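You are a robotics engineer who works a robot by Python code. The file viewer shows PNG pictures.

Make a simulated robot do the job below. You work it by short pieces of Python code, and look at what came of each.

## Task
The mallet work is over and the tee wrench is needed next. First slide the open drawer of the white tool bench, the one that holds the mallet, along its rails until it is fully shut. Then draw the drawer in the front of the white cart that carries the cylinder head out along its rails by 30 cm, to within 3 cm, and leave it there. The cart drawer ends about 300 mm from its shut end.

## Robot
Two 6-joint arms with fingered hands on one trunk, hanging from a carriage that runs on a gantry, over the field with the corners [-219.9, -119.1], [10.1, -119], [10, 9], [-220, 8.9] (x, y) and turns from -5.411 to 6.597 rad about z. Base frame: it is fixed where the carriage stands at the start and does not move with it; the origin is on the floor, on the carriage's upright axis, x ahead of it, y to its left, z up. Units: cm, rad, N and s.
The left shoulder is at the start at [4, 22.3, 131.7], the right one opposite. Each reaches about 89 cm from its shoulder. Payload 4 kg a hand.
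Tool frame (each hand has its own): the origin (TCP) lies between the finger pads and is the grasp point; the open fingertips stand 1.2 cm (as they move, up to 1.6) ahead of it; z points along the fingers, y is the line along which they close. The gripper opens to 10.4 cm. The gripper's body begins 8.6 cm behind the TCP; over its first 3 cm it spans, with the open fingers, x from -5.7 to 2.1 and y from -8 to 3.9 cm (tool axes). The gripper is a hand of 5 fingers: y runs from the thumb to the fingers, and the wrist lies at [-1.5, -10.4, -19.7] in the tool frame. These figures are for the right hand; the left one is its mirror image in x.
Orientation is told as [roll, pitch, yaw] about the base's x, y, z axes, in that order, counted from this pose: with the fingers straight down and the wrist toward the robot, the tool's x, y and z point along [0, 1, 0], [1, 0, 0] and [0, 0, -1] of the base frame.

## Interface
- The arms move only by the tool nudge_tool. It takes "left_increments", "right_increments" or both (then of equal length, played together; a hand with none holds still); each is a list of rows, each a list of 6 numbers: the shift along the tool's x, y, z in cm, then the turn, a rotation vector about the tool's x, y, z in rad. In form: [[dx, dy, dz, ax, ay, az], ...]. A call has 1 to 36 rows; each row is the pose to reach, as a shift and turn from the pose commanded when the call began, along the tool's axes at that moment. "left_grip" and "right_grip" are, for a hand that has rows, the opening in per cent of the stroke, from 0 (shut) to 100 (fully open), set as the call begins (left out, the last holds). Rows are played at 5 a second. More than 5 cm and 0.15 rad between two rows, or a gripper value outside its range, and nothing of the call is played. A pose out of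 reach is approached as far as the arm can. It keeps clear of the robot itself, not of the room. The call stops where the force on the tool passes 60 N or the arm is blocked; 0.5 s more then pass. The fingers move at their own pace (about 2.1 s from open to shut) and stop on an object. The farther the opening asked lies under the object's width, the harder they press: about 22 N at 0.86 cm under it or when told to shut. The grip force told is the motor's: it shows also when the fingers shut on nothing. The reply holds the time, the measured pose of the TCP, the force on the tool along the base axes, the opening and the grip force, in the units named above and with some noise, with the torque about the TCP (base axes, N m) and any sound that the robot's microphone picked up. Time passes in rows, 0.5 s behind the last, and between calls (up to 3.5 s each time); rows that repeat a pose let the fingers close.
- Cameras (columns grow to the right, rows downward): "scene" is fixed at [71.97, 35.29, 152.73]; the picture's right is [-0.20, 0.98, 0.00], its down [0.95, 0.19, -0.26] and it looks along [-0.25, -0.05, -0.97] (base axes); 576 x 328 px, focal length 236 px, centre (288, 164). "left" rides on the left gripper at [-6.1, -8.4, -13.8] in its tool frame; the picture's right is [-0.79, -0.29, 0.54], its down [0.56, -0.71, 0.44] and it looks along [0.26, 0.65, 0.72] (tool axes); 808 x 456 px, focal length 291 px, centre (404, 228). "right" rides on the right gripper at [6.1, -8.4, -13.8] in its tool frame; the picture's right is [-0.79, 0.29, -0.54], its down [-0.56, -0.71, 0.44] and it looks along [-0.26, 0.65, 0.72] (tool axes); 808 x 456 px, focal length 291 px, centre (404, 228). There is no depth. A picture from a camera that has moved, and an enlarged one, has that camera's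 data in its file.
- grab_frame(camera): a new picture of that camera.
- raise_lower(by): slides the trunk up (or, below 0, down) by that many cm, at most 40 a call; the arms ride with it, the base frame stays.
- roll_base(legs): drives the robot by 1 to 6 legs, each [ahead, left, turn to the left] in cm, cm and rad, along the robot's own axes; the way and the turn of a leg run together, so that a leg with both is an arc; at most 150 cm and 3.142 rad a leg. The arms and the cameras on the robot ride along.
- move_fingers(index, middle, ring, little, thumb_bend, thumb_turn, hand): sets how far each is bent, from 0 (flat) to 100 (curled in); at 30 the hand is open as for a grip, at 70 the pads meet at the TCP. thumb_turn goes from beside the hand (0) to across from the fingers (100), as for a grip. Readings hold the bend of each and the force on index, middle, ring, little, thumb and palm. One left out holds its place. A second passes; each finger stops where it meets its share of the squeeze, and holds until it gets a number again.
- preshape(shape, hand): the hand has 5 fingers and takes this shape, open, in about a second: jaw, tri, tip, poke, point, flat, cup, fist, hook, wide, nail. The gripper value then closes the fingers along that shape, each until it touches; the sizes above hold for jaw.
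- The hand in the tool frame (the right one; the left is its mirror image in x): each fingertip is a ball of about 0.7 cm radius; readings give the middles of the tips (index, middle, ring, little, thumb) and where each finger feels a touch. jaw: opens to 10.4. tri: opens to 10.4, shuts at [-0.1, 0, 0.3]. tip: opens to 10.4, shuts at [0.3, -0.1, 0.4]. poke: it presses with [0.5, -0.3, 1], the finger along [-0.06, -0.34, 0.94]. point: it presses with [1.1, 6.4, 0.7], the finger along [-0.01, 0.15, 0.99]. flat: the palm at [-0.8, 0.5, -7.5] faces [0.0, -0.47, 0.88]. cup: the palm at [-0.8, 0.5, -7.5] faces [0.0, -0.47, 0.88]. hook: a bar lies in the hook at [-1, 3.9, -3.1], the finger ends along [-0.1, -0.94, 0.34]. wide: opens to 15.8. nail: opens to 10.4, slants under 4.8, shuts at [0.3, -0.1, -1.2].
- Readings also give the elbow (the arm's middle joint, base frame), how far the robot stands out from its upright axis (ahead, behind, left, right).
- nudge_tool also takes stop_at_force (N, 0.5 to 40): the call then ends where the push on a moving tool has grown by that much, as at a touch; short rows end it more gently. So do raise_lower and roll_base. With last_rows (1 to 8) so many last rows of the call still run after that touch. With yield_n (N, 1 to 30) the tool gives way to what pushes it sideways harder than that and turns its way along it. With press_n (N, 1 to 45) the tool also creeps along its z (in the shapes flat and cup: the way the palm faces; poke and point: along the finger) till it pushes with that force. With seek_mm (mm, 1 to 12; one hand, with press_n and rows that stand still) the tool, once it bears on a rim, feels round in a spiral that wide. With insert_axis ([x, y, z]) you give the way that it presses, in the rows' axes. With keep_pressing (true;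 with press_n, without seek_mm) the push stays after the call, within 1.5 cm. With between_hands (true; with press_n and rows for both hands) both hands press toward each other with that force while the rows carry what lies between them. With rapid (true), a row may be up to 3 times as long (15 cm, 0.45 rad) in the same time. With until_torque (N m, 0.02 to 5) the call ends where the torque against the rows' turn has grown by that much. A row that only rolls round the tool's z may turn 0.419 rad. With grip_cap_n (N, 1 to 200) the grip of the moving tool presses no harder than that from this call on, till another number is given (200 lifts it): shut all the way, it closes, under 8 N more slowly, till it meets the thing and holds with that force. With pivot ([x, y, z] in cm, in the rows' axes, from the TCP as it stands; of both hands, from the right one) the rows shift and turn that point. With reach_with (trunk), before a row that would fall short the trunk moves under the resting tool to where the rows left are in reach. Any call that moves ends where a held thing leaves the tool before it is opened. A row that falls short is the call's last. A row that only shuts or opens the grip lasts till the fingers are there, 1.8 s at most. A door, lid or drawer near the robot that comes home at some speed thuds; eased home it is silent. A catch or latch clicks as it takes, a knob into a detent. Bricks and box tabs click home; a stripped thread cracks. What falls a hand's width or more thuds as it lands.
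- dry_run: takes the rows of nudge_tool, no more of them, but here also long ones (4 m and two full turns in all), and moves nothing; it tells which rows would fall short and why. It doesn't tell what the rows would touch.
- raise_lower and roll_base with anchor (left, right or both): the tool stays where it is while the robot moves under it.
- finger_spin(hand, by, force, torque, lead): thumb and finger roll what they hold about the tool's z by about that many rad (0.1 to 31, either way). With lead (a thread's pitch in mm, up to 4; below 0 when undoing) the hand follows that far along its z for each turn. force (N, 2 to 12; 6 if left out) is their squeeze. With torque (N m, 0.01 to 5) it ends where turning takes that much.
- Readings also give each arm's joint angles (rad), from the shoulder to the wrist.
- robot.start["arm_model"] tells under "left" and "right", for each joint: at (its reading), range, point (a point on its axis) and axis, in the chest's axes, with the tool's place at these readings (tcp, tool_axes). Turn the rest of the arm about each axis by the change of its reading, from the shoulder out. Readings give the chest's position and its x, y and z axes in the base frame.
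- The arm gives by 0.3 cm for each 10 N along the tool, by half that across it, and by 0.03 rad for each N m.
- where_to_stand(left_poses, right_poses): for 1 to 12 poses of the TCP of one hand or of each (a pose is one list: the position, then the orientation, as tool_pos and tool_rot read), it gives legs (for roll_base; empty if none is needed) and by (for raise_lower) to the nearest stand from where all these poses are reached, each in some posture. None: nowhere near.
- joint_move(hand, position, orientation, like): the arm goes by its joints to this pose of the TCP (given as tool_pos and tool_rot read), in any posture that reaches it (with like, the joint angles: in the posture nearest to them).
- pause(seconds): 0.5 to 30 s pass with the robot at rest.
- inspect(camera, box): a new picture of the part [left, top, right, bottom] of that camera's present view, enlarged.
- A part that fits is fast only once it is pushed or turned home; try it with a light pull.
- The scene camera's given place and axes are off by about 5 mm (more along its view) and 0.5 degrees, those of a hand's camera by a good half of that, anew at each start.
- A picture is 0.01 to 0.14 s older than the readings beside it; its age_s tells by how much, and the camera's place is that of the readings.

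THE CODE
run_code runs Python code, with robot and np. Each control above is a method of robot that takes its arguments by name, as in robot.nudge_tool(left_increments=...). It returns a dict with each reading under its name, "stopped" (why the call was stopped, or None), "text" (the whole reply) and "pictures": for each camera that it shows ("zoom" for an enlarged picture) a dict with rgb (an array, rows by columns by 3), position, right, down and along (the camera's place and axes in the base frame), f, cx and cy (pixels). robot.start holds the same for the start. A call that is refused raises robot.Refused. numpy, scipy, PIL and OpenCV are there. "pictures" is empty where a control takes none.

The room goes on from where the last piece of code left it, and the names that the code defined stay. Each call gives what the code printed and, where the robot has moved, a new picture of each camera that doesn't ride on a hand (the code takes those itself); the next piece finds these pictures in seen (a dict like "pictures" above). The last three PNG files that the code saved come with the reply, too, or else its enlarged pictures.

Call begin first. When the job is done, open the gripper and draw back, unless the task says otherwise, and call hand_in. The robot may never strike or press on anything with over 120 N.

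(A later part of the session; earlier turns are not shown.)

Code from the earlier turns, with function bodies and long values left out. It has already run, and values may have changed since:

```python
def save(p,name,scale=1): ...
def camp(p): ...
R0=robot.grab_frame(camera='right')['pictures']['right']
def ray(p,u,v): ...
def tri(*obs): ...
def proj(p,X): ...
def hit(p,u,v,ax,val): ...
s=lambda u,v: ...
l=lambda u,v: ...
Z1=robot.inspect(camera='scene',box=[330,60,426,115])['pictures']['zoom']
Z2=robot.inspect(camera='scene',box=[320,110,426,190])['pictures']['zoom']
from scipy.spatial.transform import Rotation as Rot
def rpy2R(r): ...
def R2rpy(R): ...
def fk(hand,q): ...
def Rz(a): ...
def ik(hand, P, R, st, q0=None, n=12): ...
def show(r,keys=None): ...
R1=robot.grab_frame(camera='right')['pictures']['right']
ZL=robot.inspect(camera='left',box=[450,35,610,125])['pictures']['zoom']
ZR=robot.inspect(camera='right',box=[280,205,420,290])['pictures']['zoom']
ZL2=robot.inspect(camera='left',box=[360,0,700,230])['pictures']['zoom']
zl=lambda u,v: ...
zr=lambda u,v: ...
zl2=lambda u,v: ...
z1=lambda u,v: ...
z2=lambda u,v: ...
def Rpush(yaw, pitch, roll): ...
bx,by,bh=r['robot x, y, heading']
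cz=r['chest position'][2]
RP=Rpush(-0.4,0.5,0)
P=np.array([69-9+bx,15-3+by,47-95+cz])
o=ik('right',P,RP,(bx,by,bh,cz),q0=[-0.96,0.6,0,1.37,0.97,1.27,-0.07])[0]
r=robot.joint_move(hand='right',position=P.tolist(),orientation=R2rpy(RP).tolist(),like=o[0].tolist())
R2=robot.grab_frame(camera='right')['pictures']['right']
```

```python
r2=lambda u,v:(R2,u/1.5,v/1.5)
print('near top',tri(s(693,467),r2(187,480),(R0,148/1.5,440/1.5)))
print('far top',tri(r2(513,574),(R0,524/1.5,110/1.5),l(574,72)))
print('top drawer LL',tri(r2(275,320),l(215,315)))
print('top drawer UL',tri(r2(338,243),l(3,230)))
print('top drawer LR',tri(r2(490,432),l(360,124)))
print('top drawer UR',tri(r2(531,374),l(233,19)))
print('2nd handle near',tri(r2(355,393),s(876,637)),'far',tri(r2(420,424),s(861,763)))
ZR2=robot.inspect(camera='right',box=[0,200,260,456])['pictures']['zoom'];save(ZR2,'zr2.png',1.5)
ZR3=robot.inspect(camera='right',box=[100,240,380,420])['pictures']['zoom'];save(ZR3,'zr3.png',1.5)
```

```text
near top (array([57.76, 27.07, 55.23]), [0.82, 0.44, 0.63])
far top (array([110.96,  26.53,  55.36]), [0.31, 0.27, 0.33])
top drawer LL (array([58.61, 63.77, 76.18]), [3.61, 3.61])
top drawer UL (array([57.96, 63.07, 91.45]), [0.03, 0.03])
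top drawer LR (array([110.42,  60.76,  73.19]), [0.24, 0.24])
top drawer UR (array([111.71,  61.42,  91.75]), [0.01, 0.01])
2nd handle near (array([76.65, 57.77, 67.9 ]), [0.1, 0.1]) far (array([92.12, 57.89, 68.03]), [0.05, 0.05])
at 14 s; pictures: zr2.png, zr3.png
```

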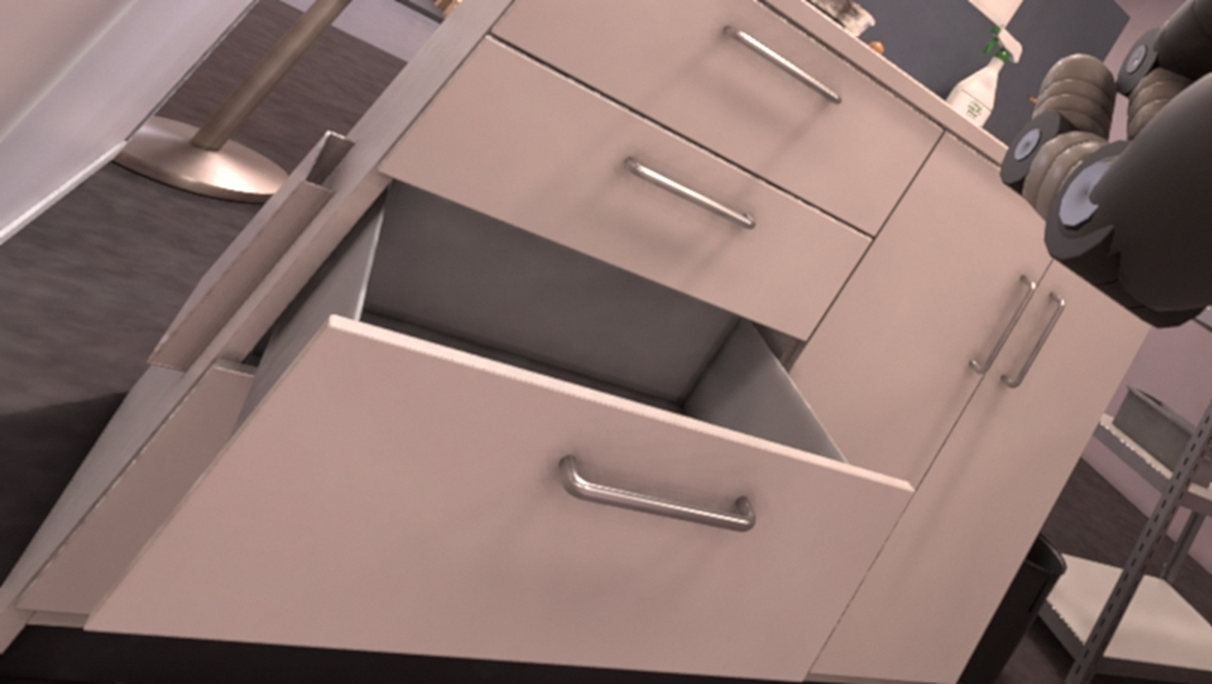

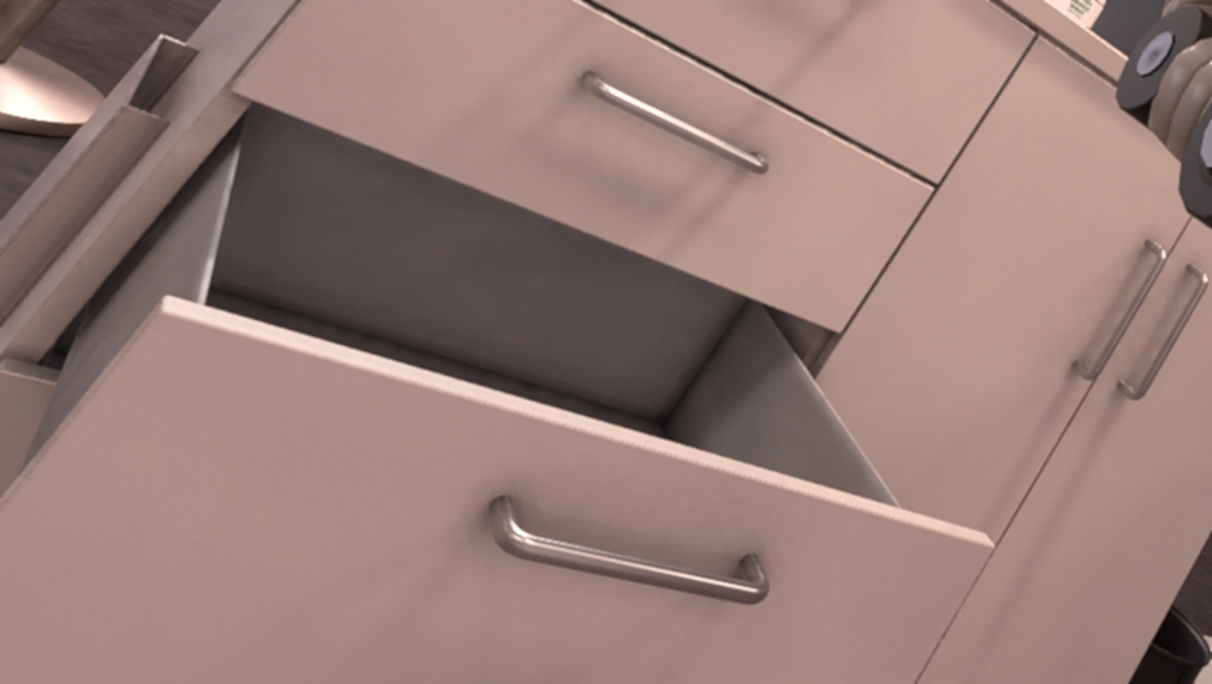

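```python
r=robot.raise_lower(by=-39.5);show(r,['stopped','chest position','left_tool_pos','right_tool_pos'])
r=robot.roll_base(legs=[[30,-8,0],[14,0,0]]);show(r)
R3=robot.grab_frame(camera='right')['pictures']['right'];save(R3,'R3.png',1.5)
print(RP@np.array([1.92,1.85,-1.92]))
```

```text
stopped None
  chest position [-0.02, -40.05, 92.39]
  left_tool_pos [-35.5, -8.21, 34.08]
  right_tool_pos [59.89, -28.11, 44.28]
  >> []
  time 22.4
  stopped None
  robot x, y, heading [7.81, 3.49, 1.579]
  chest position [7.92, 4.06, 92.33]
  left_tool_pos [-27.5, 35.97, 34.24]
  left_tool_rot [0.0, -0.003, 1.573]
  left_contact_force [-0.3, -0.1, -0.4]
  right_tool_pos [67.82, 16.21, 44.24]
  right_tool_rot [0.008, -1.073, 1.166]
  right_contact_force [0.2, 0.5, 0.1]
  right_width 0.02
  right_joint angles [-0.955, 0.595, 0.0, 1.361, 0.963, 1.267, -0.058]
  right_elbow [49.44, -13.39, 73.68]
  >> []
[-2.07920123  0.01265695  2.54402477]
at 22 s; pictures: scene, R3.png
```

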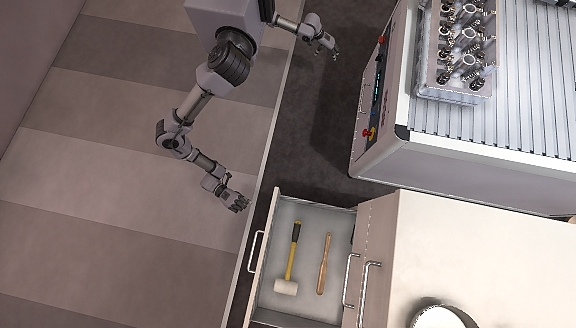

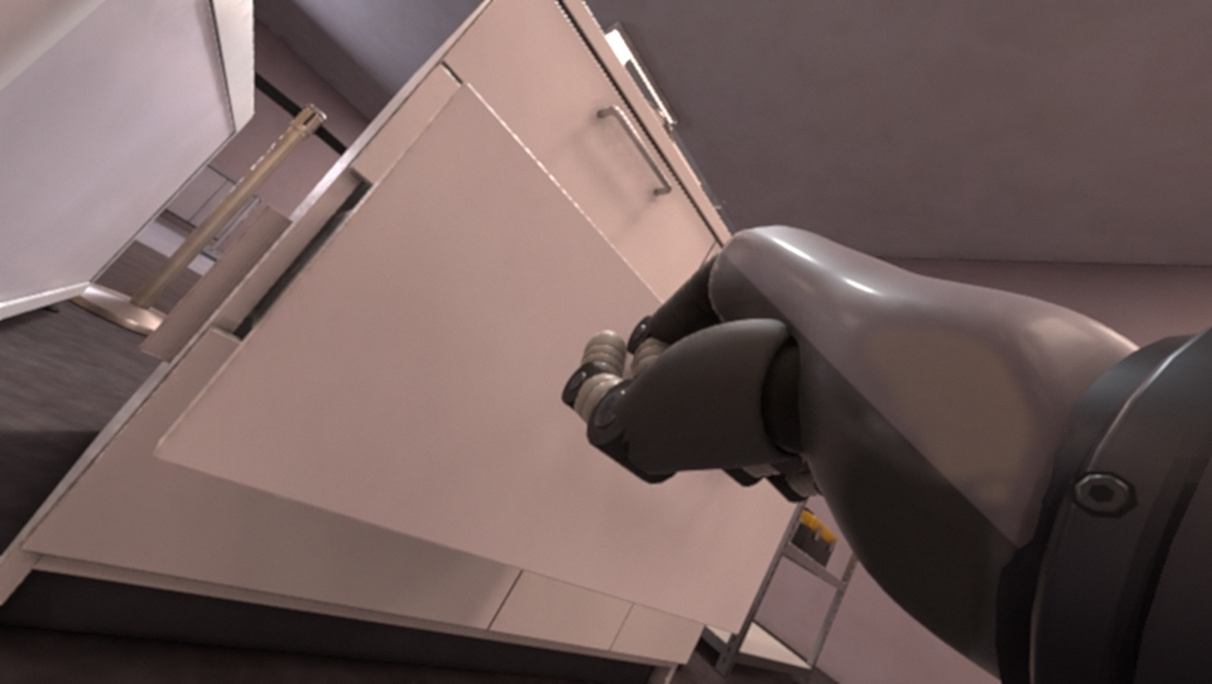

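```python
last=r
def rows_for(hand,dW,step,cur=None,Rt=None):
    cur=cur or last
    R=rpy2R(cur[hand+'_tool_rot'])
    d=R.T@np.array(dW,float)
    rv=np.zeros(3) if Rt is None else Rot.from_matrix(R.T@Rt).as_rotvec()
    n=max(1,int(np.ceil(np.linalg.norm(d)/step)),int(np.ceil(np.linalg.norm(rv)/0.1)))
    return [np.r_[d*k/n,rv*k/n].tolist() for k in range(1,n+1)]
r3=lambda u,v:(R3,u/1.5,v/1.5)
print('open UL',tri(r3(464,83),r2(187,481),(R0,160/1.5,446/1.5)),'open LL',tri(r3(156,455),(ZR2,84/1.5,629/1.5),(R0,205/1.5,503/1.5)))
print('2nd LL',tri(r3(351,166),(ZR2,379/1.5,171/1.5)),'4th LL',tri(r3(22,548),(ZR2,18/1.5,607/1.5)))
d=robot.dry_run(right_increments=rows_for('right',[0,46,0],2));print(d['text'])
r=robot.nudge_tool(right_increments=rows_for('right',[0,12,0],0.5),stop_at_force=4);last=r;show(r);print(r['right_finger forces'])
```

```text
open UL (array([57.98, 26.04, 55.25]), [0.31, 0.41, 0.31]) open LL (array([57.99, 25.67, 35.21]), [0.21, 0.26, 0.08])
2nd LL (array([58.  , 61.79, 56.11]), [0.1, 0.1]) 4th LL (array([58.2 , 63.64,  9.82]), [0.19, 0.19])
every row is in reach
right fingertips at the last pose, as now bent (base frame): [[65.2, 57.3, 46.4], [66.7, 56.5, 46.3], [67.9, 55.3, 46.3], [69.2, 54.4, 46.4], [65.7, 61.9, 46.6]]
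  time 27.3
  stopped stopped in row 22 (right hand): the force on the tool changed by as much as was asked; the commanded pose now lies on the row's line, as far along as the tool got
  robot x, y, heading [7.81, 3.51, 1.579]
  chest position [7.85, 3.83, 92.37]
  left_tool_pos [-27.51, 35.64, 34.13]
  left_tool_rot [0.0, -0.001, 1.573]
  left_contact_force [0.2, 0.0, 0.8]
  right_tool_pos [67.76, 25.42, 44.16]
  right_tool_rot [0.003, -1.071, 1.166]
  right_contact_force [0.6, -0.2, 0.1]
  right_width 0.02
  right_joint angles [-0.822, 0.644, 0.0, 1.452, 1.049, 1.089, -0.19]
  right_elbow [50.78, -10.18, 71.13]
  >> []
[0.0, 0.1, 0.0, 0.0, 0.0, 0.0]
at 27 s; pictures: scene
```

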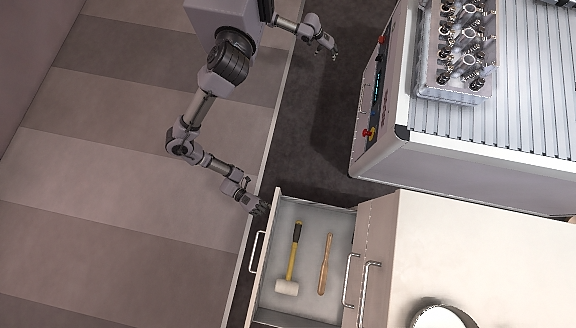

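```python
r=robot.nudge_tool(right_increments=rows_for('right',[0,15,0],0.5),stop_at_force=25);last=r;show(r);print(r['right_finger forces'],r['right_fingertips'])
R4=robot.grab_frame(camera='right')['pictures']['right'];save(R4,'R4.png',1.5)
```

```text
time 33.8
  stopped None
  robot x, y, heading [7.81, 3.51, 1.579]
  chest position [7.87, 3.82, 92.37]
  left_tool_pos [-27.47, 35.63, 34.12]
  left_tool_rot [0.0, -0.001, 1.573]
  left_contact_force [0.7, -0.1, 0.3]
  right_tool_pos [67.77, 40.3, 44.23]
  right_tool_rot [0.007, -1.075, 1.169]
  right_contact_force [0.9, -2.4, -0.3]
  right_width 0.02
  right_joint angles [-0.476, 0.618, 0.0, 1.398, 1.063, 0.806, -0.309]
  right_elbow [49.84, -2.23, 66.13]
  >> []
[0.0, 0.0, 0.0, 0.0, 2.7, 0.1] [[0.7, -0.57, -5.74], [-0.98, -0.69, -5.8], [-2.57, -0.96, -6.28], [-4.27, -1.16, -6.65], [1.84, 1.78, -1.92]]
at 34 s; pictures: scene, R4.png
```

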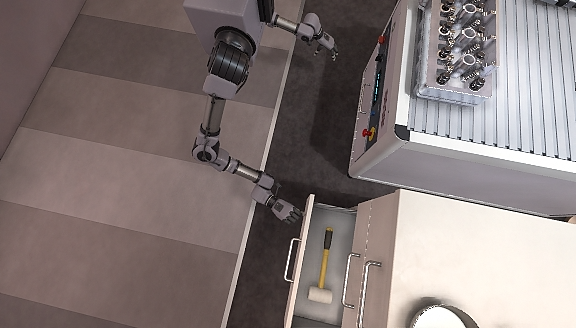

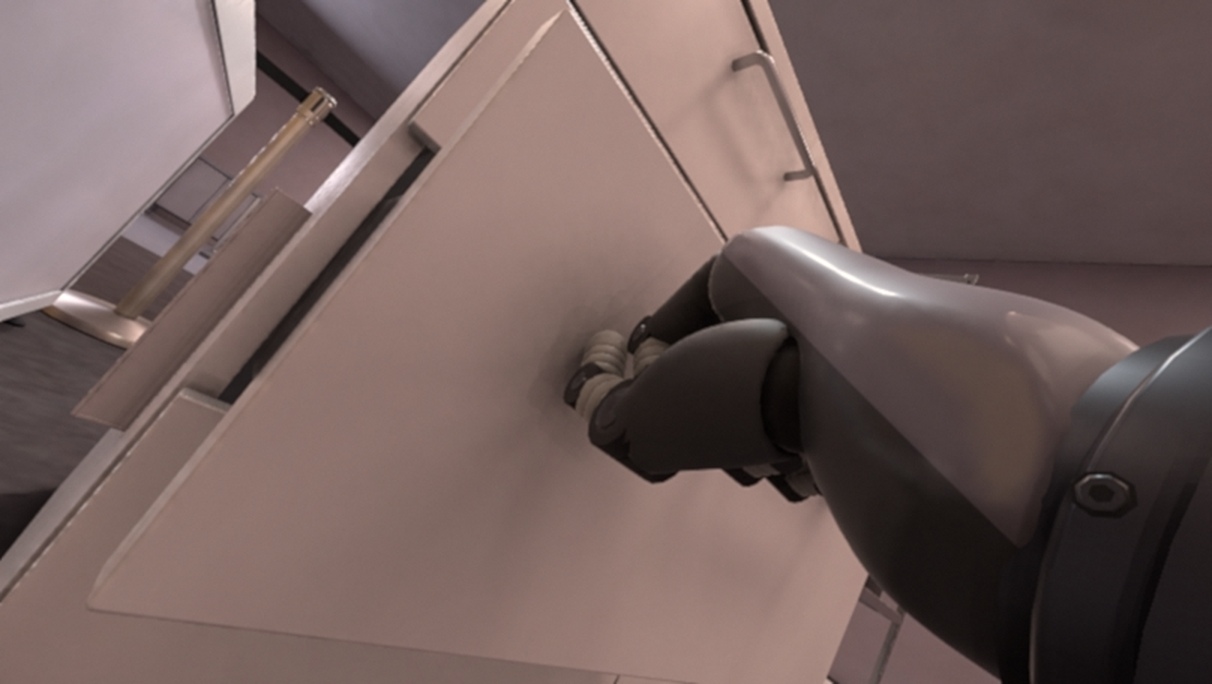

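```python
r=robot.nudge_tool(right_increments=rows_for('right',[0,17,0],0.5),stop_at_force=15);last=r;show(r,['stopped','right_tool_pos','right_contact_force','right_elbow','right_finger forces'])
if r['stopped'] is None:
    r=robot.nudge_tool(right_increments=rows_for('right',[0,5.2,0],0.15),stop_at_force=10);last=r;show(r);print(r['right_finger forces'],r['right_fingertips'])
R5=robot.grab_frame(camera='right')['pictures']['right'];save(R5,'R5.png',1.5)
Z5=robot.inspect(camera='scene',box=[290,170,450,328])['pictures']['zoom'];save(Z5,'z5.png',2)
```

```text
stopped None
  right_tool_pos [67.82, 57.25, 44.37]
  right_contact_force [0.2, -1.8, -0.3]
  right_elbow [45.47, 13.94, 61.97]
  right_finger forces [0.0, 0.0, 0.0, 0.0, 2.5, 0.0]
  >> []
  time 46.7
  stopped stopped in row 26 (right hand): the force on the tool changed by as much as was asked; the commanded pose now lies on the row's line, as far along as the tool got
  robot x, y, heading [7.81, 3.51, 1.579]
  chest position [7.89, 3.7, 92.34]
  left_tool_pos [-27.66, 35.58, 34.1]
  left_tool_rot [0.0, 0.001, 1.573]
  left_contact_force [0.5, 0.3, -0.1]
  right_tool_pos [67.76, 60.12, 43.9]
  right_tool_rot [0.017, -1.076, 1.168]
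  right_contact_force [-0.5, -6.6, 0.8]
  right_width 0.02
  right_joint angles [0.267, 0.421, 0.0, 0.665, 0.487, 0.712, 0.003]
  right_elbow [44.28, 18.96, 62.89]
  >> []
[0.1, 0.1, 0.1, 0.1, 7.2, 0.0] [[0.7, -0.57, -5.74], [-0.98, -0.69, -5.8], [-2.57, -0.96, -6.28], [-4.27, -1.16, -6.65], [1.9, 1.88, -1.97]]
at 47 s; pictures: scene, R5.png, z5.png
```

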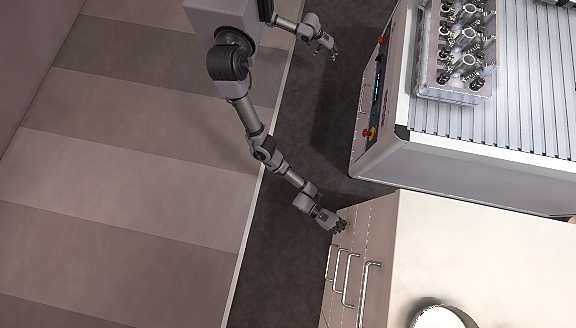

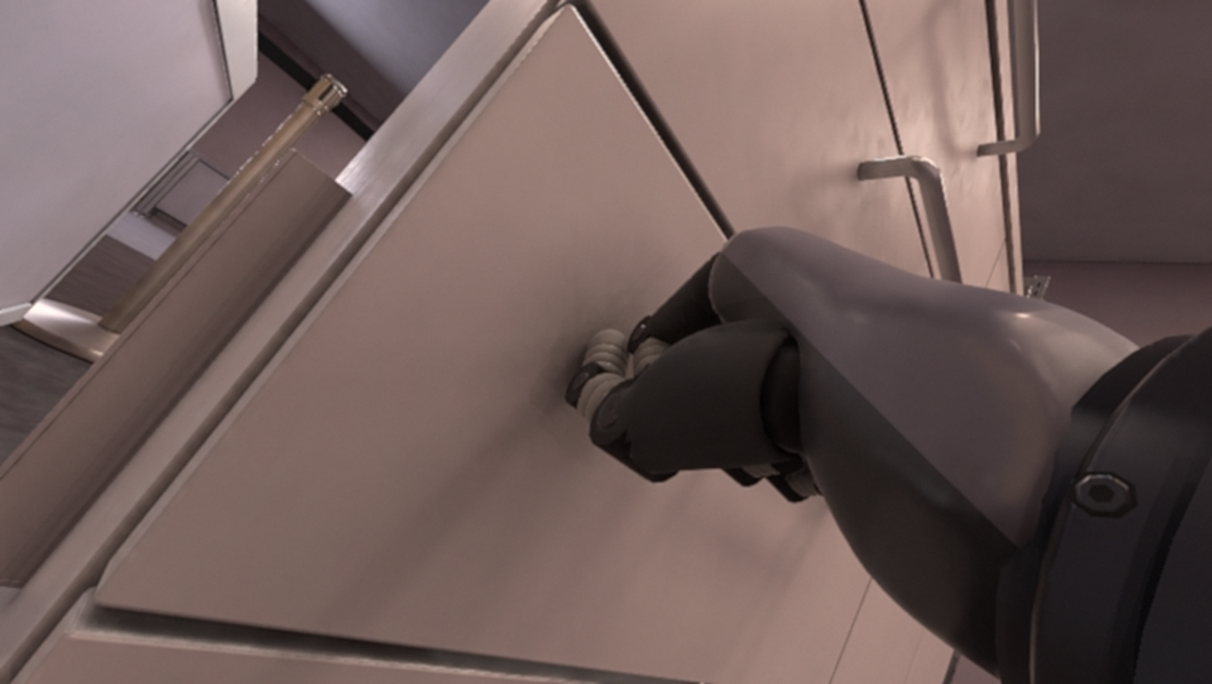

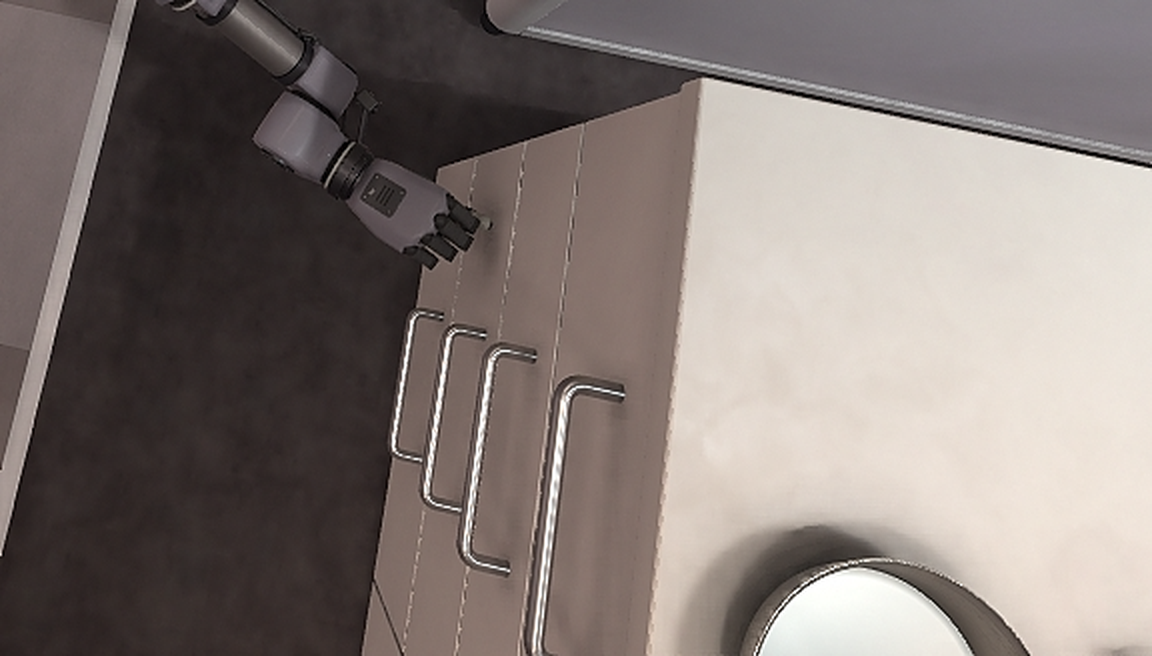

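```python
r=robot.nudge_tool(right_increments=rows_for('right',[0,1.0,0],0.08),stop_at_force=8);last=r;show(r,['stopped','right_tool_pos','right_contact_force','right_finger forces'])
r=robot.nudge_tool(right_increments=rows_for('right',[0,-10,0],1));last=r;show(r,['stopped','right_tool_pos','right_contact_force'])
r=robot.pause(seconds=2);last=r
R6=robot.grab_frame(camera='right')['pictures']['right'];save(R6,'R6.png',1.5)
Z6=robot.inspect(camera='scene',box=[315,185,411,240])['pictures']['zoom'];save(Z6,'z6.png',2)
```

```text
stopped stopped in row 11 (right hand): the force on the tool changed by as much as was asked; the commanded pose now lies on the row's line, as far along as the tool got
  right_tool_pos [67.81, 60.08, 43.95]
  right_contact_force [-0.4, -10.7, 1.2]
  right_finger forces [0.0, 0.0, 0.0, 0.1, 9.9, 0.0]
  >> []
  stopped None
  right_tool_pos [67.82, 50.76, 44.2]
  right_contact_force [0.7, 0.6, 0.7]
  >> []
at 54 s; pictures: scene, R6.png, z6.png
```

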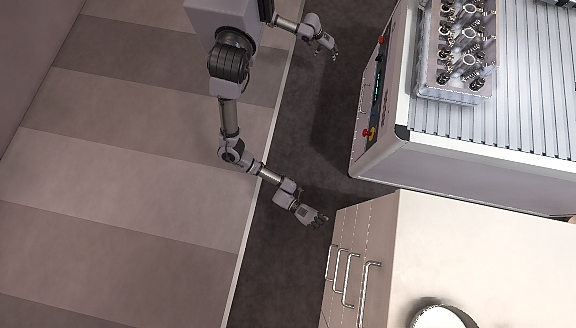

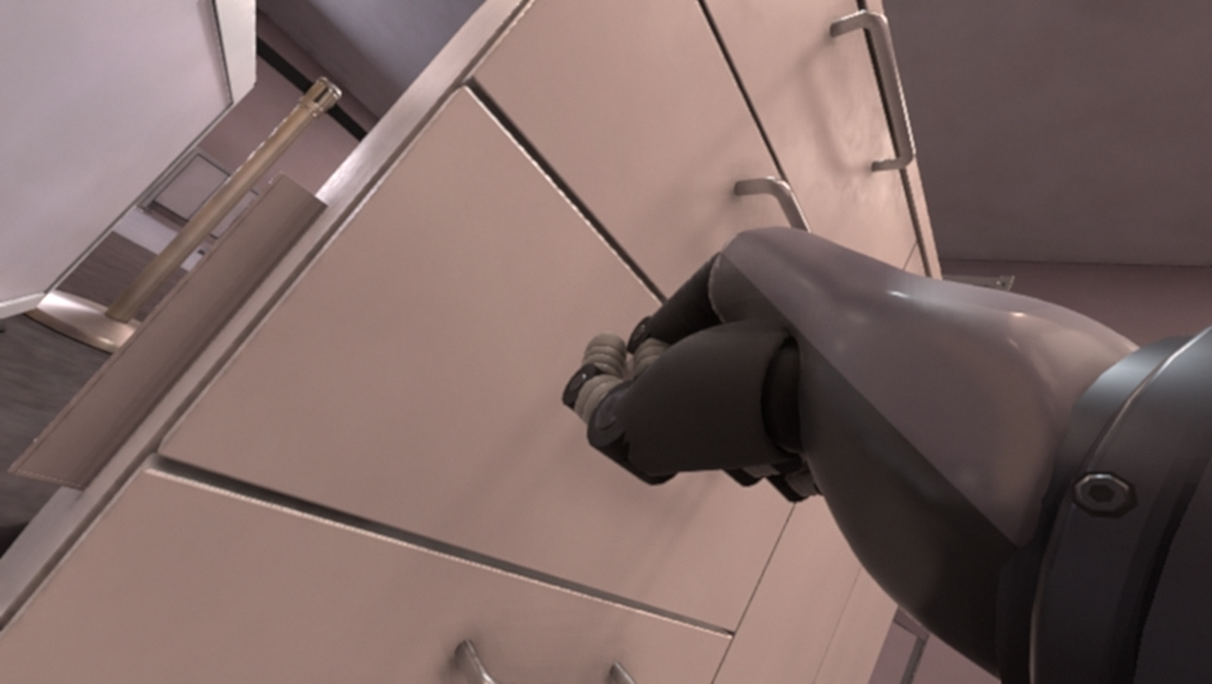

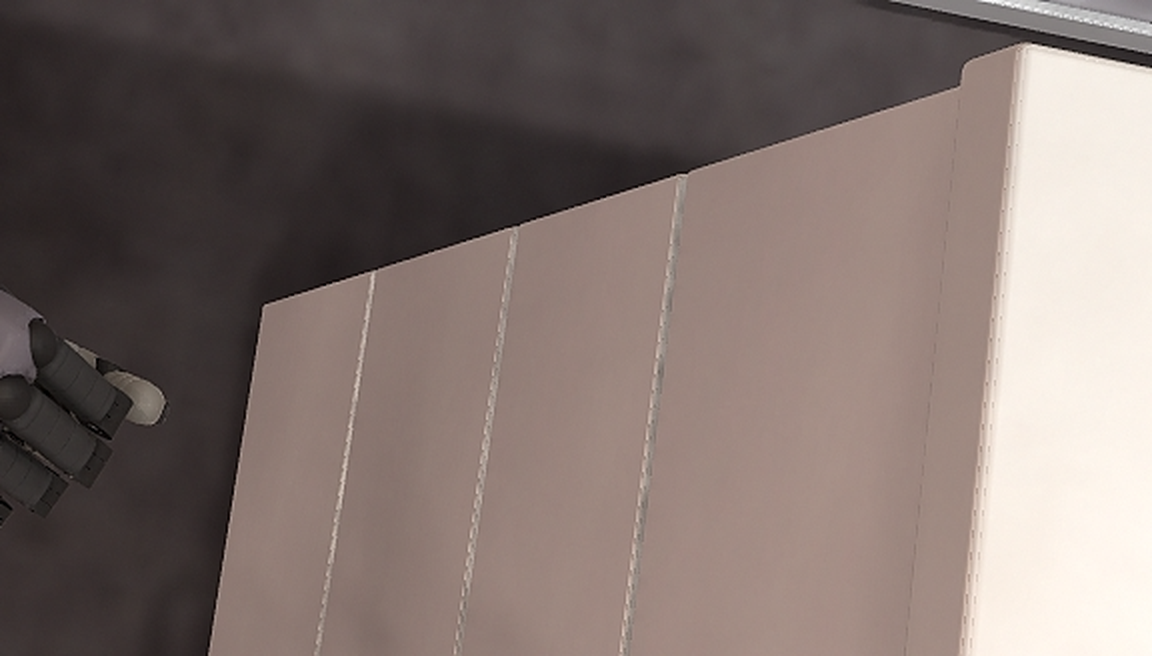

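```python
r=robot.nudge_tool(right_increments=rows_for('right',[0,-18,0],2));last=r;show(r,['stopped','right_tool_pos','right_joint angles'])
H=np.array([-4.8,61.6,33.2])
for st in [(-32,0,1.571,84),(-32,6,1.571,84),(-25,4,1.571,84),(-38,4,1.571,84)]:
    for pitch in (0.2,0.35,0.5,0.65):
        R=Rpush(0,pitch,0)
        a=ik('right',H,R,st,n=5)
        for q,e,m,pts in a:
            ok=True;mm=m;qq=q;w=abs(q[5])
            for y in (55,48,40,32,25,20):
                o=ik('right',(H[0],y,H[2]),R,st,q0=qq)[0];qq=o[0];mm=min(mm,o[2]);ok&=o[1]<0.2;w=min(w,abs(qq[5]))
            if ok: print(st,pitch,np.round(q,2),np.round(qq,2),round(mm,2),round(w,2),np.round(pts[3]),np.round(pts[5]))
```

```text
stopped None
  right_tool_pos [67.68, 32.77, 44.35]
  right_joint angles [-0.682, 0.654, 0.0, 1.473, 1.098, 0.948, -0.279]
  >> []
(-32, 0, 1.571, 84) 0.35 [ 0.32  0.    0.    0.55 -0.    0.99  0.  ] [-0.76  0.    0.    1.38  0.    1.25  0.  ] 0.39 0.87 [-10.  18.  52.] [-3. 39. 30.]
(-32, 0, 1.571, 84) 0.5 [ 0.19  0.    0.    0.88 -0.    0.64  0.  ] [-0.85  0.    0.    1.55  0.    1.02 -0.  ] 0.3 0.59 [-10.  14.  51.] [-3. 39. 33.]
(-32, 0, 1.571, 84) 0.65 [ 0.14  0.    0.    1.08 -0.    0.35  0.  ] [-0.92  0.    0.    1.71  0.    0.78 -0.  ] 0.23 0.32 [-10.  12.  50.] [-3. 40. 37.]
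(-32, 6, 1.571, 84) 0.2 [0.24 0.   0.   0.53 0.   1.25 0.  ] [-0.74  0.    0.    1.14  0.    1.61  0.  ] 0.4 1.17 [-10.  21.  51.] [-3. 40. 27.]
(-32, 6, 1.571, 84) 0.35 [0.07 0.   0.   0.9  0.   0.89 0.  ] [-0.85  0.    0.    1.33  0.    1.38  0.  ] 0.31 0.87 [-10.  16.  50.] [-3. 39. 30.]
(-32, 6, 1.571, 84) 0.5 [-0.01  0.    0.    1.13  0.    0.59  0.  ] [-0.94  0.    0.    1.5   0.    1.16  0.  ] 0.21 0.59 [-10.  13.  50.] [-3. 39. 33.]
(-32, 6, 1.571, 84) 0.65 [-0.05  0.    0.    1.3   0.    0.32  0.  ] [-1.02  0.    0.    1.66  0.    0.93 -0.  ] 0.13 0.32 [-10.  11.  49.] [-3. 40. 37.]
(-25, 4, 1.571, 84) 0.2 [ 0.33 -0.11  0.    0.38 -0.01  1.3  -0.1 ] [-0.72 -0.14  0.    1.16 -0.13  1.57 -0.06] 0.26 1.17 [-6. 22. 53.] [-3. 40. 27.]
(-25, 4, 1.571, 84) 0.35 [ 0.13 -0.12  0.    0.84 -0.02  0.89 -0.1 ] [-0.82 -0.15  0.    1.34 -0.14  1.35 -0.04] 0.24 0.87 [-7. 16. 51.] [-3. 39. 30.]
(-25, 4, 1.571, 84) 0.5 [ 0.05 -0.13  0.    1.08 -0.02  0.59 -0.11] [-0.91 -0.17  0.    1.5  -0.17  1.13 -0.01] 0.22 0.59 [-7. 13. 50.] [-3. 39. 33.]
(-25, 4, 1.571, 84) 0.65 [ 0.   -0.15  0.    1.26  0.    0.31 -0.15] [-0.99 -0.2   0.    1.65 -0.21  0.91  0.02] 0.16 0.31 [-8. 11. 50.] [-3. 40. 37.]
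(-38, 4, 1.571, 84) 0.35 [0.18 0.1  0.   0.72 0.01 0.96 0.1 ] [-0.81  0.14  0.    1.32  0.13  1.35  0.03] 0.34 0.9 [-12.  17.  51.] [-3. 39. 30.]
(-38, 4, 1.571, 84) 0.5 [0.08 0.12 0.   0.99 0.01 0.64 0.1 ] [-0.91  0.16  0.    1.5   0.15  1.13  0.01] 0.24 0.62 [-12.  14.  50.] [-3. 39. 33.]
(-38, 4, 1.571, 84) 0.65 [ 0.03  0.13  0.    1.17 -0.01  0.37  0.14] [-1.    0.18  0.    1.67  0.19  0.9  -0.02] 0.16 0.35 [-11.  12.  50.] [-3. 40. 37.]
at 56 s; pictures: scene
```

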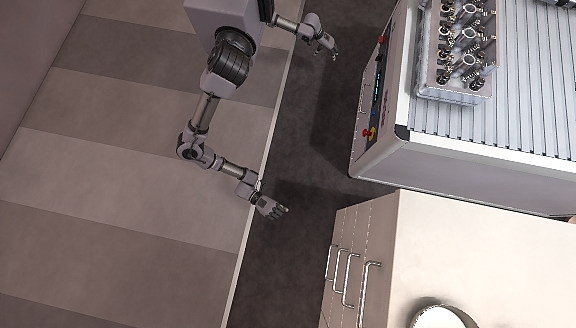

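```python
r=robot.preshape(shape='jaw',hand='right');last=r
RG=Rpush(0,0.35,0)
c=np.array(r['chest position'])
tgt=c+np.array([29.2,38,-50.8])
rows=rows_for('right',tgt-np.array(r['right_tool_pos']),1.8,Rt=RG)
print(robot.dry_run(right_increments=rows)['text'])
r=robot.nudge_tool(right_increments=rows,right_grip=45);last=r;show(r)
r=robot.roll_base(legs=[[-1.5,42,0]]);last=r
r=robot.raise_lower(by=-8.3);last=r;show(r);print(r['right_fingertips'])
R7=robot.grab_frame(camera='right')['pictures']['right'];save(R7,'R7.png',1.5)
L7=robot.grab_frame(camera='left')['pictures']['left'];save(L7,'L7.png',1.5)
```

```text
every row is in reach
right fingertips at the last pose, as now bent (base frame): [[36.1, 44.2, 46.7], [38.2, 44.2, 46.5], [40.2, 43.8, 46.4], [42.5, 42.1, 46.6], [37.1, 40.1, 36.0]]
  time 61.3
  stopped None
  robot x, y, heading [7.81, 3.51, 1.579]
  chest position [7.97, 3.8, 92.35]
  left_tool_pos [-27.56, 35.7, 34.0]
  left_tool_rot [0.0, -0.001, 1.573]
  left_contact_force [-0.6, -0.3, 0.1]
  right_tool_pos [37.2, 41.74, 41.53]
  right_tool_rot [0.003, -1.218, 1.566]
  right_contact_force [-0.1, 0.0, 0.3]
  right_width 4.6
  right_joint angles [-0.405, 0.047, 0.0, 1.325, 0.042, 0.946, 0.012]
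  right_elbow [32.05, -2.89, 59.71]
  >> []
  time 66.0
  stopped None
  robot x, y, heading [-33.65, 2.64, 1.563]
  chest position [-33.75, 2.47, 84.05]
  left_tool_pos [-69.04, 34.5, 25.84]
  left_tool_rot [0.0, 0.0, 1.565]
  left_contact_force [0.2, 0.1, -0.6]
  right_tool_pos [-4.4, 40.15, 33.22]
  right_tool_rot [0.003, -1.218, 1.557]
  right_contact_force [0.0, 0.0, -0.1]
  right_width 4.6
  right_joint angles [-0.407, 0.047, 0.0, 1.326, 0.042, 0.946, 0.012]
  right_elbow [-9.99, -4.71, 51.64]
  >> []
[[0.84, 2.96, 0.44], [-0.98, 2.94, 0.41], [-2.91, 3.08, 0.0], [-5.0, 3.09, -1.26], [-0.01, -3.07, 0.32]]
at 66 s; pictures: scene, R7.png, L7.png
```

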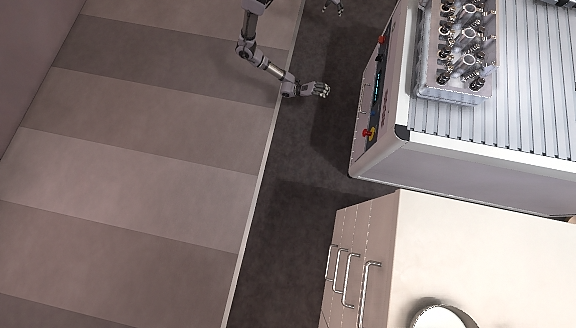

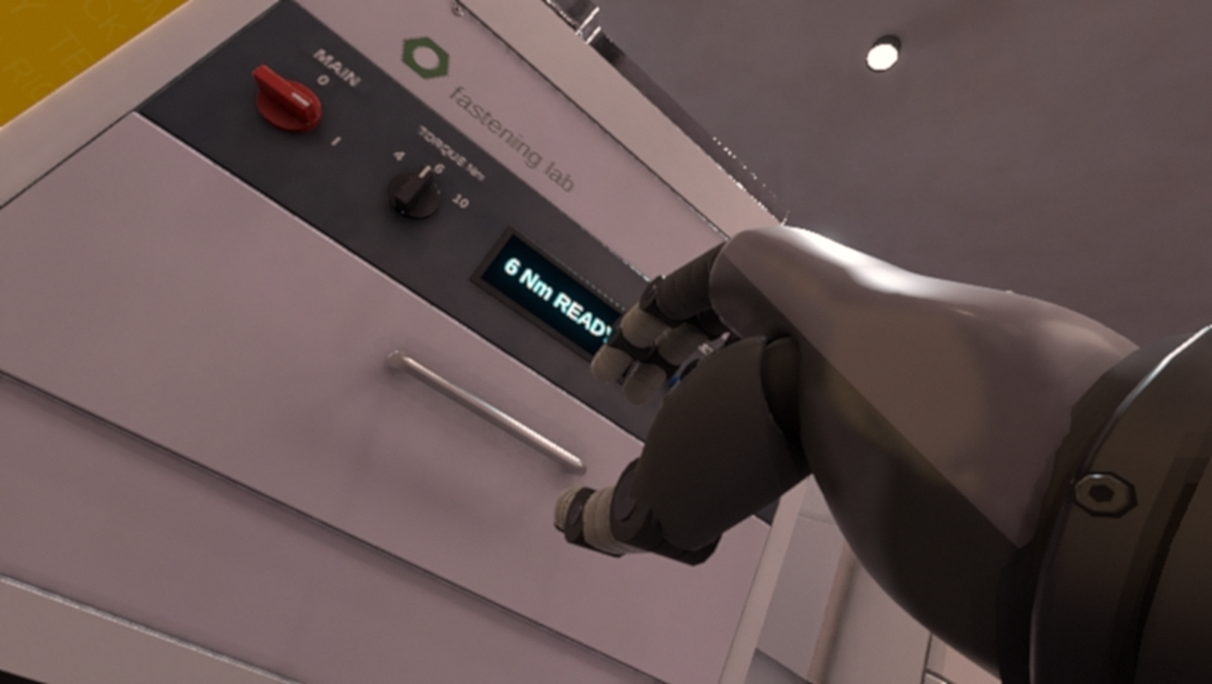

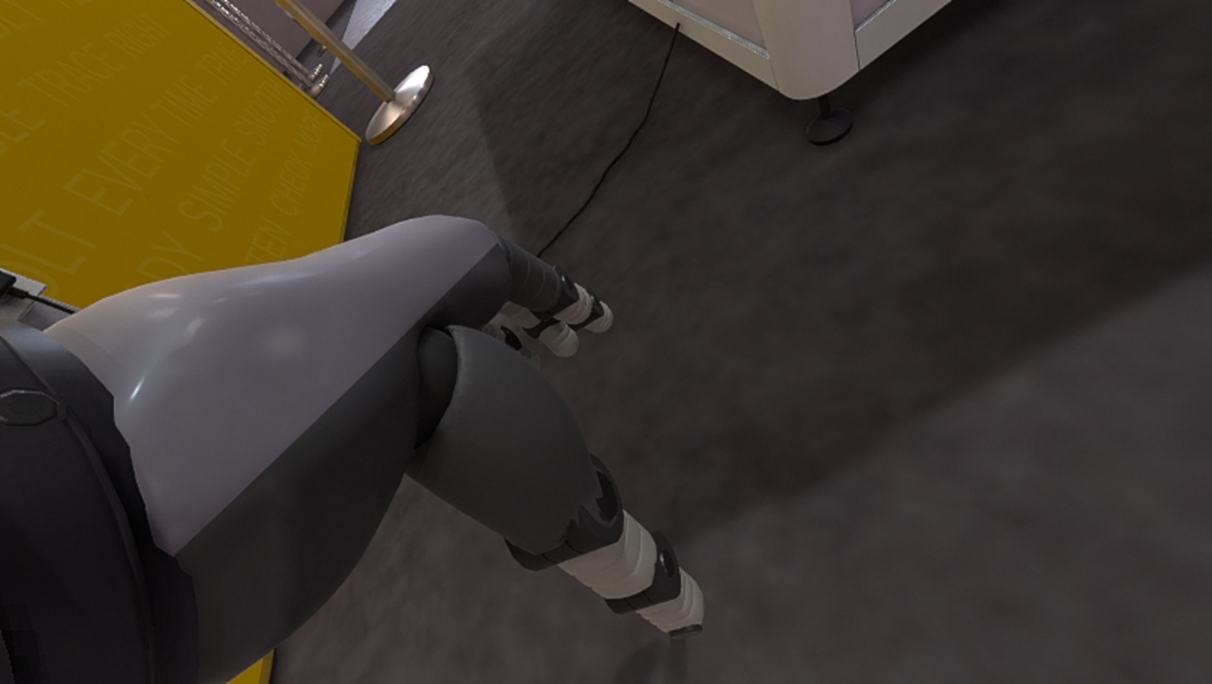

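```python
def goto(P,Rt=None,step=1.5,hand='right',**kw):
    global last
    rows=rows_for(hand,np.array(P,float)-np.array(last[hand+'_tool_pos']),step,Rt=Rt)
    r=getattr(robot,'nudge_tool')(**{hand+'_increments':rows},**kw);last=r;return r
r=goto([-5.8,50,44],RG);show(r,['stopped','right_tool_pos','right_tool_rot'])
R8=robot.grab_frame(camera='right')['pictures']['right'];save(R8,'R8.png',1.5)
r=goto([-5.8,53,33.2],RG);show(r,['stopped','right_tool_pos','right_tool_rot'])
R9=robot.grab_frame(camera='right')['pictures']['right'];save(R9,'R9.png',1.5)
for n,p in(('R7',R7),('R8',R8),('R9',R9)):
    print(n,[np.round(proj(p,X)*1.5) for X in ([-13.7,65.4,33.1],[-13.6,62,33.2],[3.9,61.8,33.4],[4.3,65.4,33.1])])
```

```text
stopped None
  right_tool_pos [-5.73, 50.01, 43.92]
  right_tool_rot [0.002, -1.217, 1.568]
  >> []
  stopped None
  right_tool_pos [-5.86, 53.31, 33.24]
  right_tool_rot [0.004, -1.225, 1.57]
  >> []
R7 [array([391., 372.]), array([392., 367.]), array([575., 472.]), array([564., 473.])]
R8 [array([293., 523.]), array([281., 537.]), array([568., 663.]), array([553., 643.])]
R9 [array([411., 364.]), array([415., 355.]), array([671., 507.]), array([645., 505.])]
at 71 s; pictures: scene, R8.png, R9.png
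```

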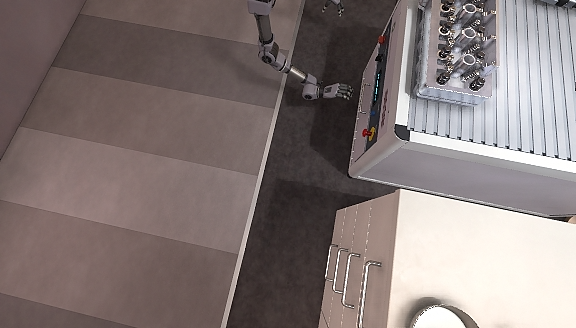

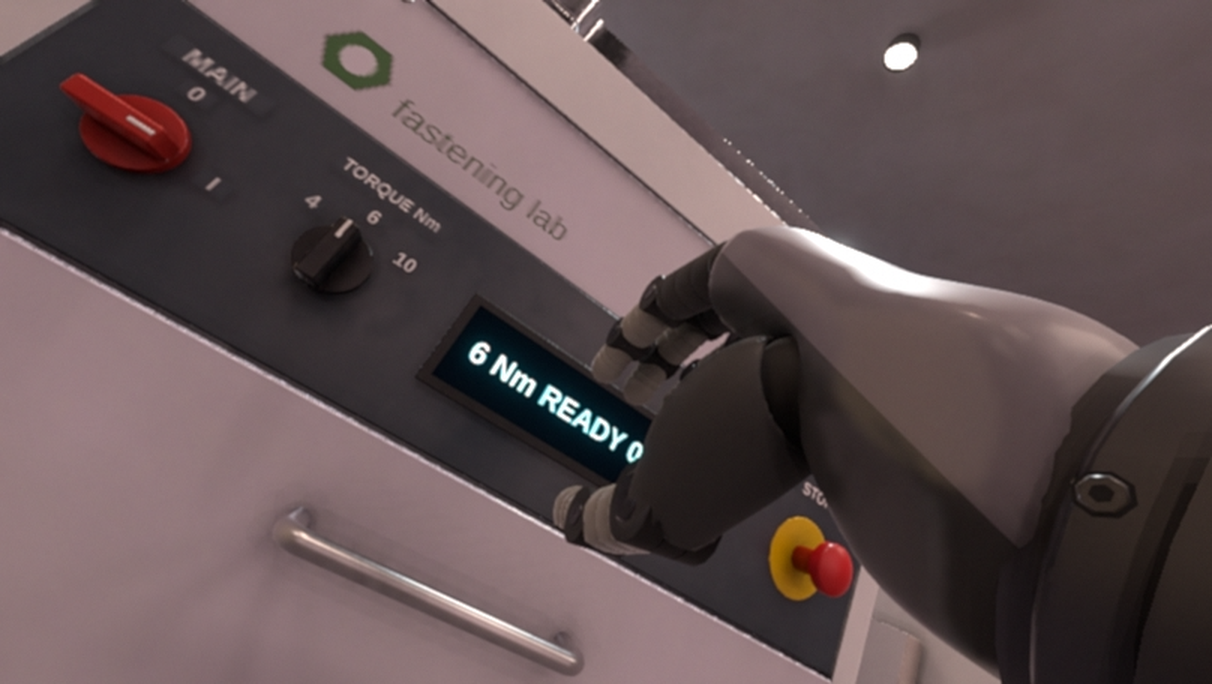

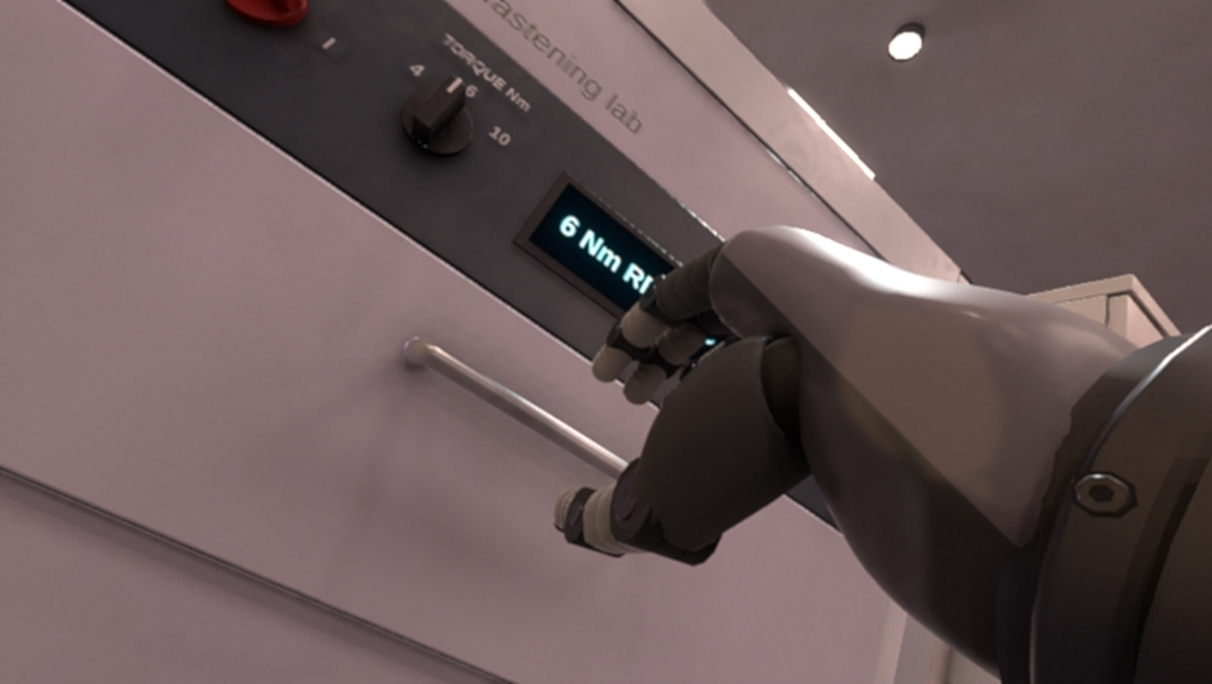

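```python
obs=[(R8,330,553),(R8,540,652),(R9,460,371),(R9,610,464),(R7,430,378),(R7,560,454),(ZR,400,335),(ZR,760,564)]
def fitbar(obs):
    A=[];b=[]
    for p,u,v in obs:
        o,d=ray(p,u/1.5,v/1.5);n=np.cross(d,[1,0,0]);n/=np.linalg.norm(n);A.append(n[1:]);b.append(n@o)
    A=np.array(A);b=np.array(b);x=np.linalg.lstsq(A,b,rcond=None)[0];return np.round(x,2),np.round(A@x-b,2)
print(fitbar(obs));print(fitbar(obs[:4]));print(fitbar(obs[:6]))
print(fitbar(obs+[(ZL,420,533),(ZL,720,308)]))
print('foot',tri((R8,299/1.5,519/1.5),(R9,412/1.5,355/1.5),zr(357,175)),tri((R8,562/1.5,640/1.5),zr(880,513)))
print('disp LL',tri((R8,416/1.5,377/1.5),(R9,513/1.5,241/1.5),(R7,471/1.5,281/1.5),zr(517,8)))
```

```text
(array([61.23, 33.71]), array([-0.07, -0.22, -0.1 , -0.11,  0.15,  0.29,  0.07,  0.03]))
(array([61.12, 33.58]), array([ 0.08, -0.08,  0.01, -0.01]))
(array([60.77, 33.7 ]), array([ 0.05, -0.1 , -0.16, -0.17,  0.11,  0.25]))
(array([61.15, 33.69]), array([-0.03, -0.19, -0.09, -0.11,  0.16,  0.3 ,  0.15,  0.11, -0.08,
       -0.15]))
foot (array([-13.67,  64.95,  33.52]), [0.09, 0.24, 0.15]) (array([ 4.52, 64.93, 33.61]), [0.03, 0.03])
disp LL (array([-12.97,  65.16,  43.5 ]), [0.08, 0.2, 0.2, 0.09])
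at 71 s; pictures: none, as the robot has not moved
```

```python
r=goto([-5.6,57,34.3],RG,step=1.0,stop_at_force=4);show(r,['stopped','right_tool_pos','right_contact_force'])
r=goto([-5.6,61.7,33.4],RG,step=0.4,stop_at_force=4);show(r);print(r['right_finger forces'])
R10=robot.grab_frame(camera='right')['pictures']['right'];save(R10,'R10.png',1.5)
Z10=robot.inspect(camera='scene',box=[325,65,421,120])['pictures']['zoom'];save(Z10,'z10.png',2)
```

```text
stopped None
  right_tool_pos [-5.49, 56.9, 34.37]
  right_contact_force [0.1, -0.2, 0.9]
  >> []
  time 75.5
  stopped None
  robot x, y, heading [-33.65, 2.64, 1.563]
  chest position [-33.66, 2.44, 84.15]
  left_tool_pos [-69.03, 34.52, 25.71]
  left_tool_rot [0.0, 0.0, 1.565]
  left_contact_force [-0.5, 0.3, -1.3]
  right_tool_pos [-5.67, 61.64, 33.57]
  right_tool_rot [0.003, -1.226, 1.572]
  right_contact_force [0.1, 0.2, 0.6]
  right_width 4.6
  right_joint angles [0.218, 0.016, 0.0, 0.71, -0.005, 0.942, 0.021]
  right_elbow [-11.0, 16.83, 51.54]
  >> []
[0.0, 0.0, 0.0, 0.0, 0.0, 0.0]
at 76 s; pictures: scene, R10.png, z10.png
```

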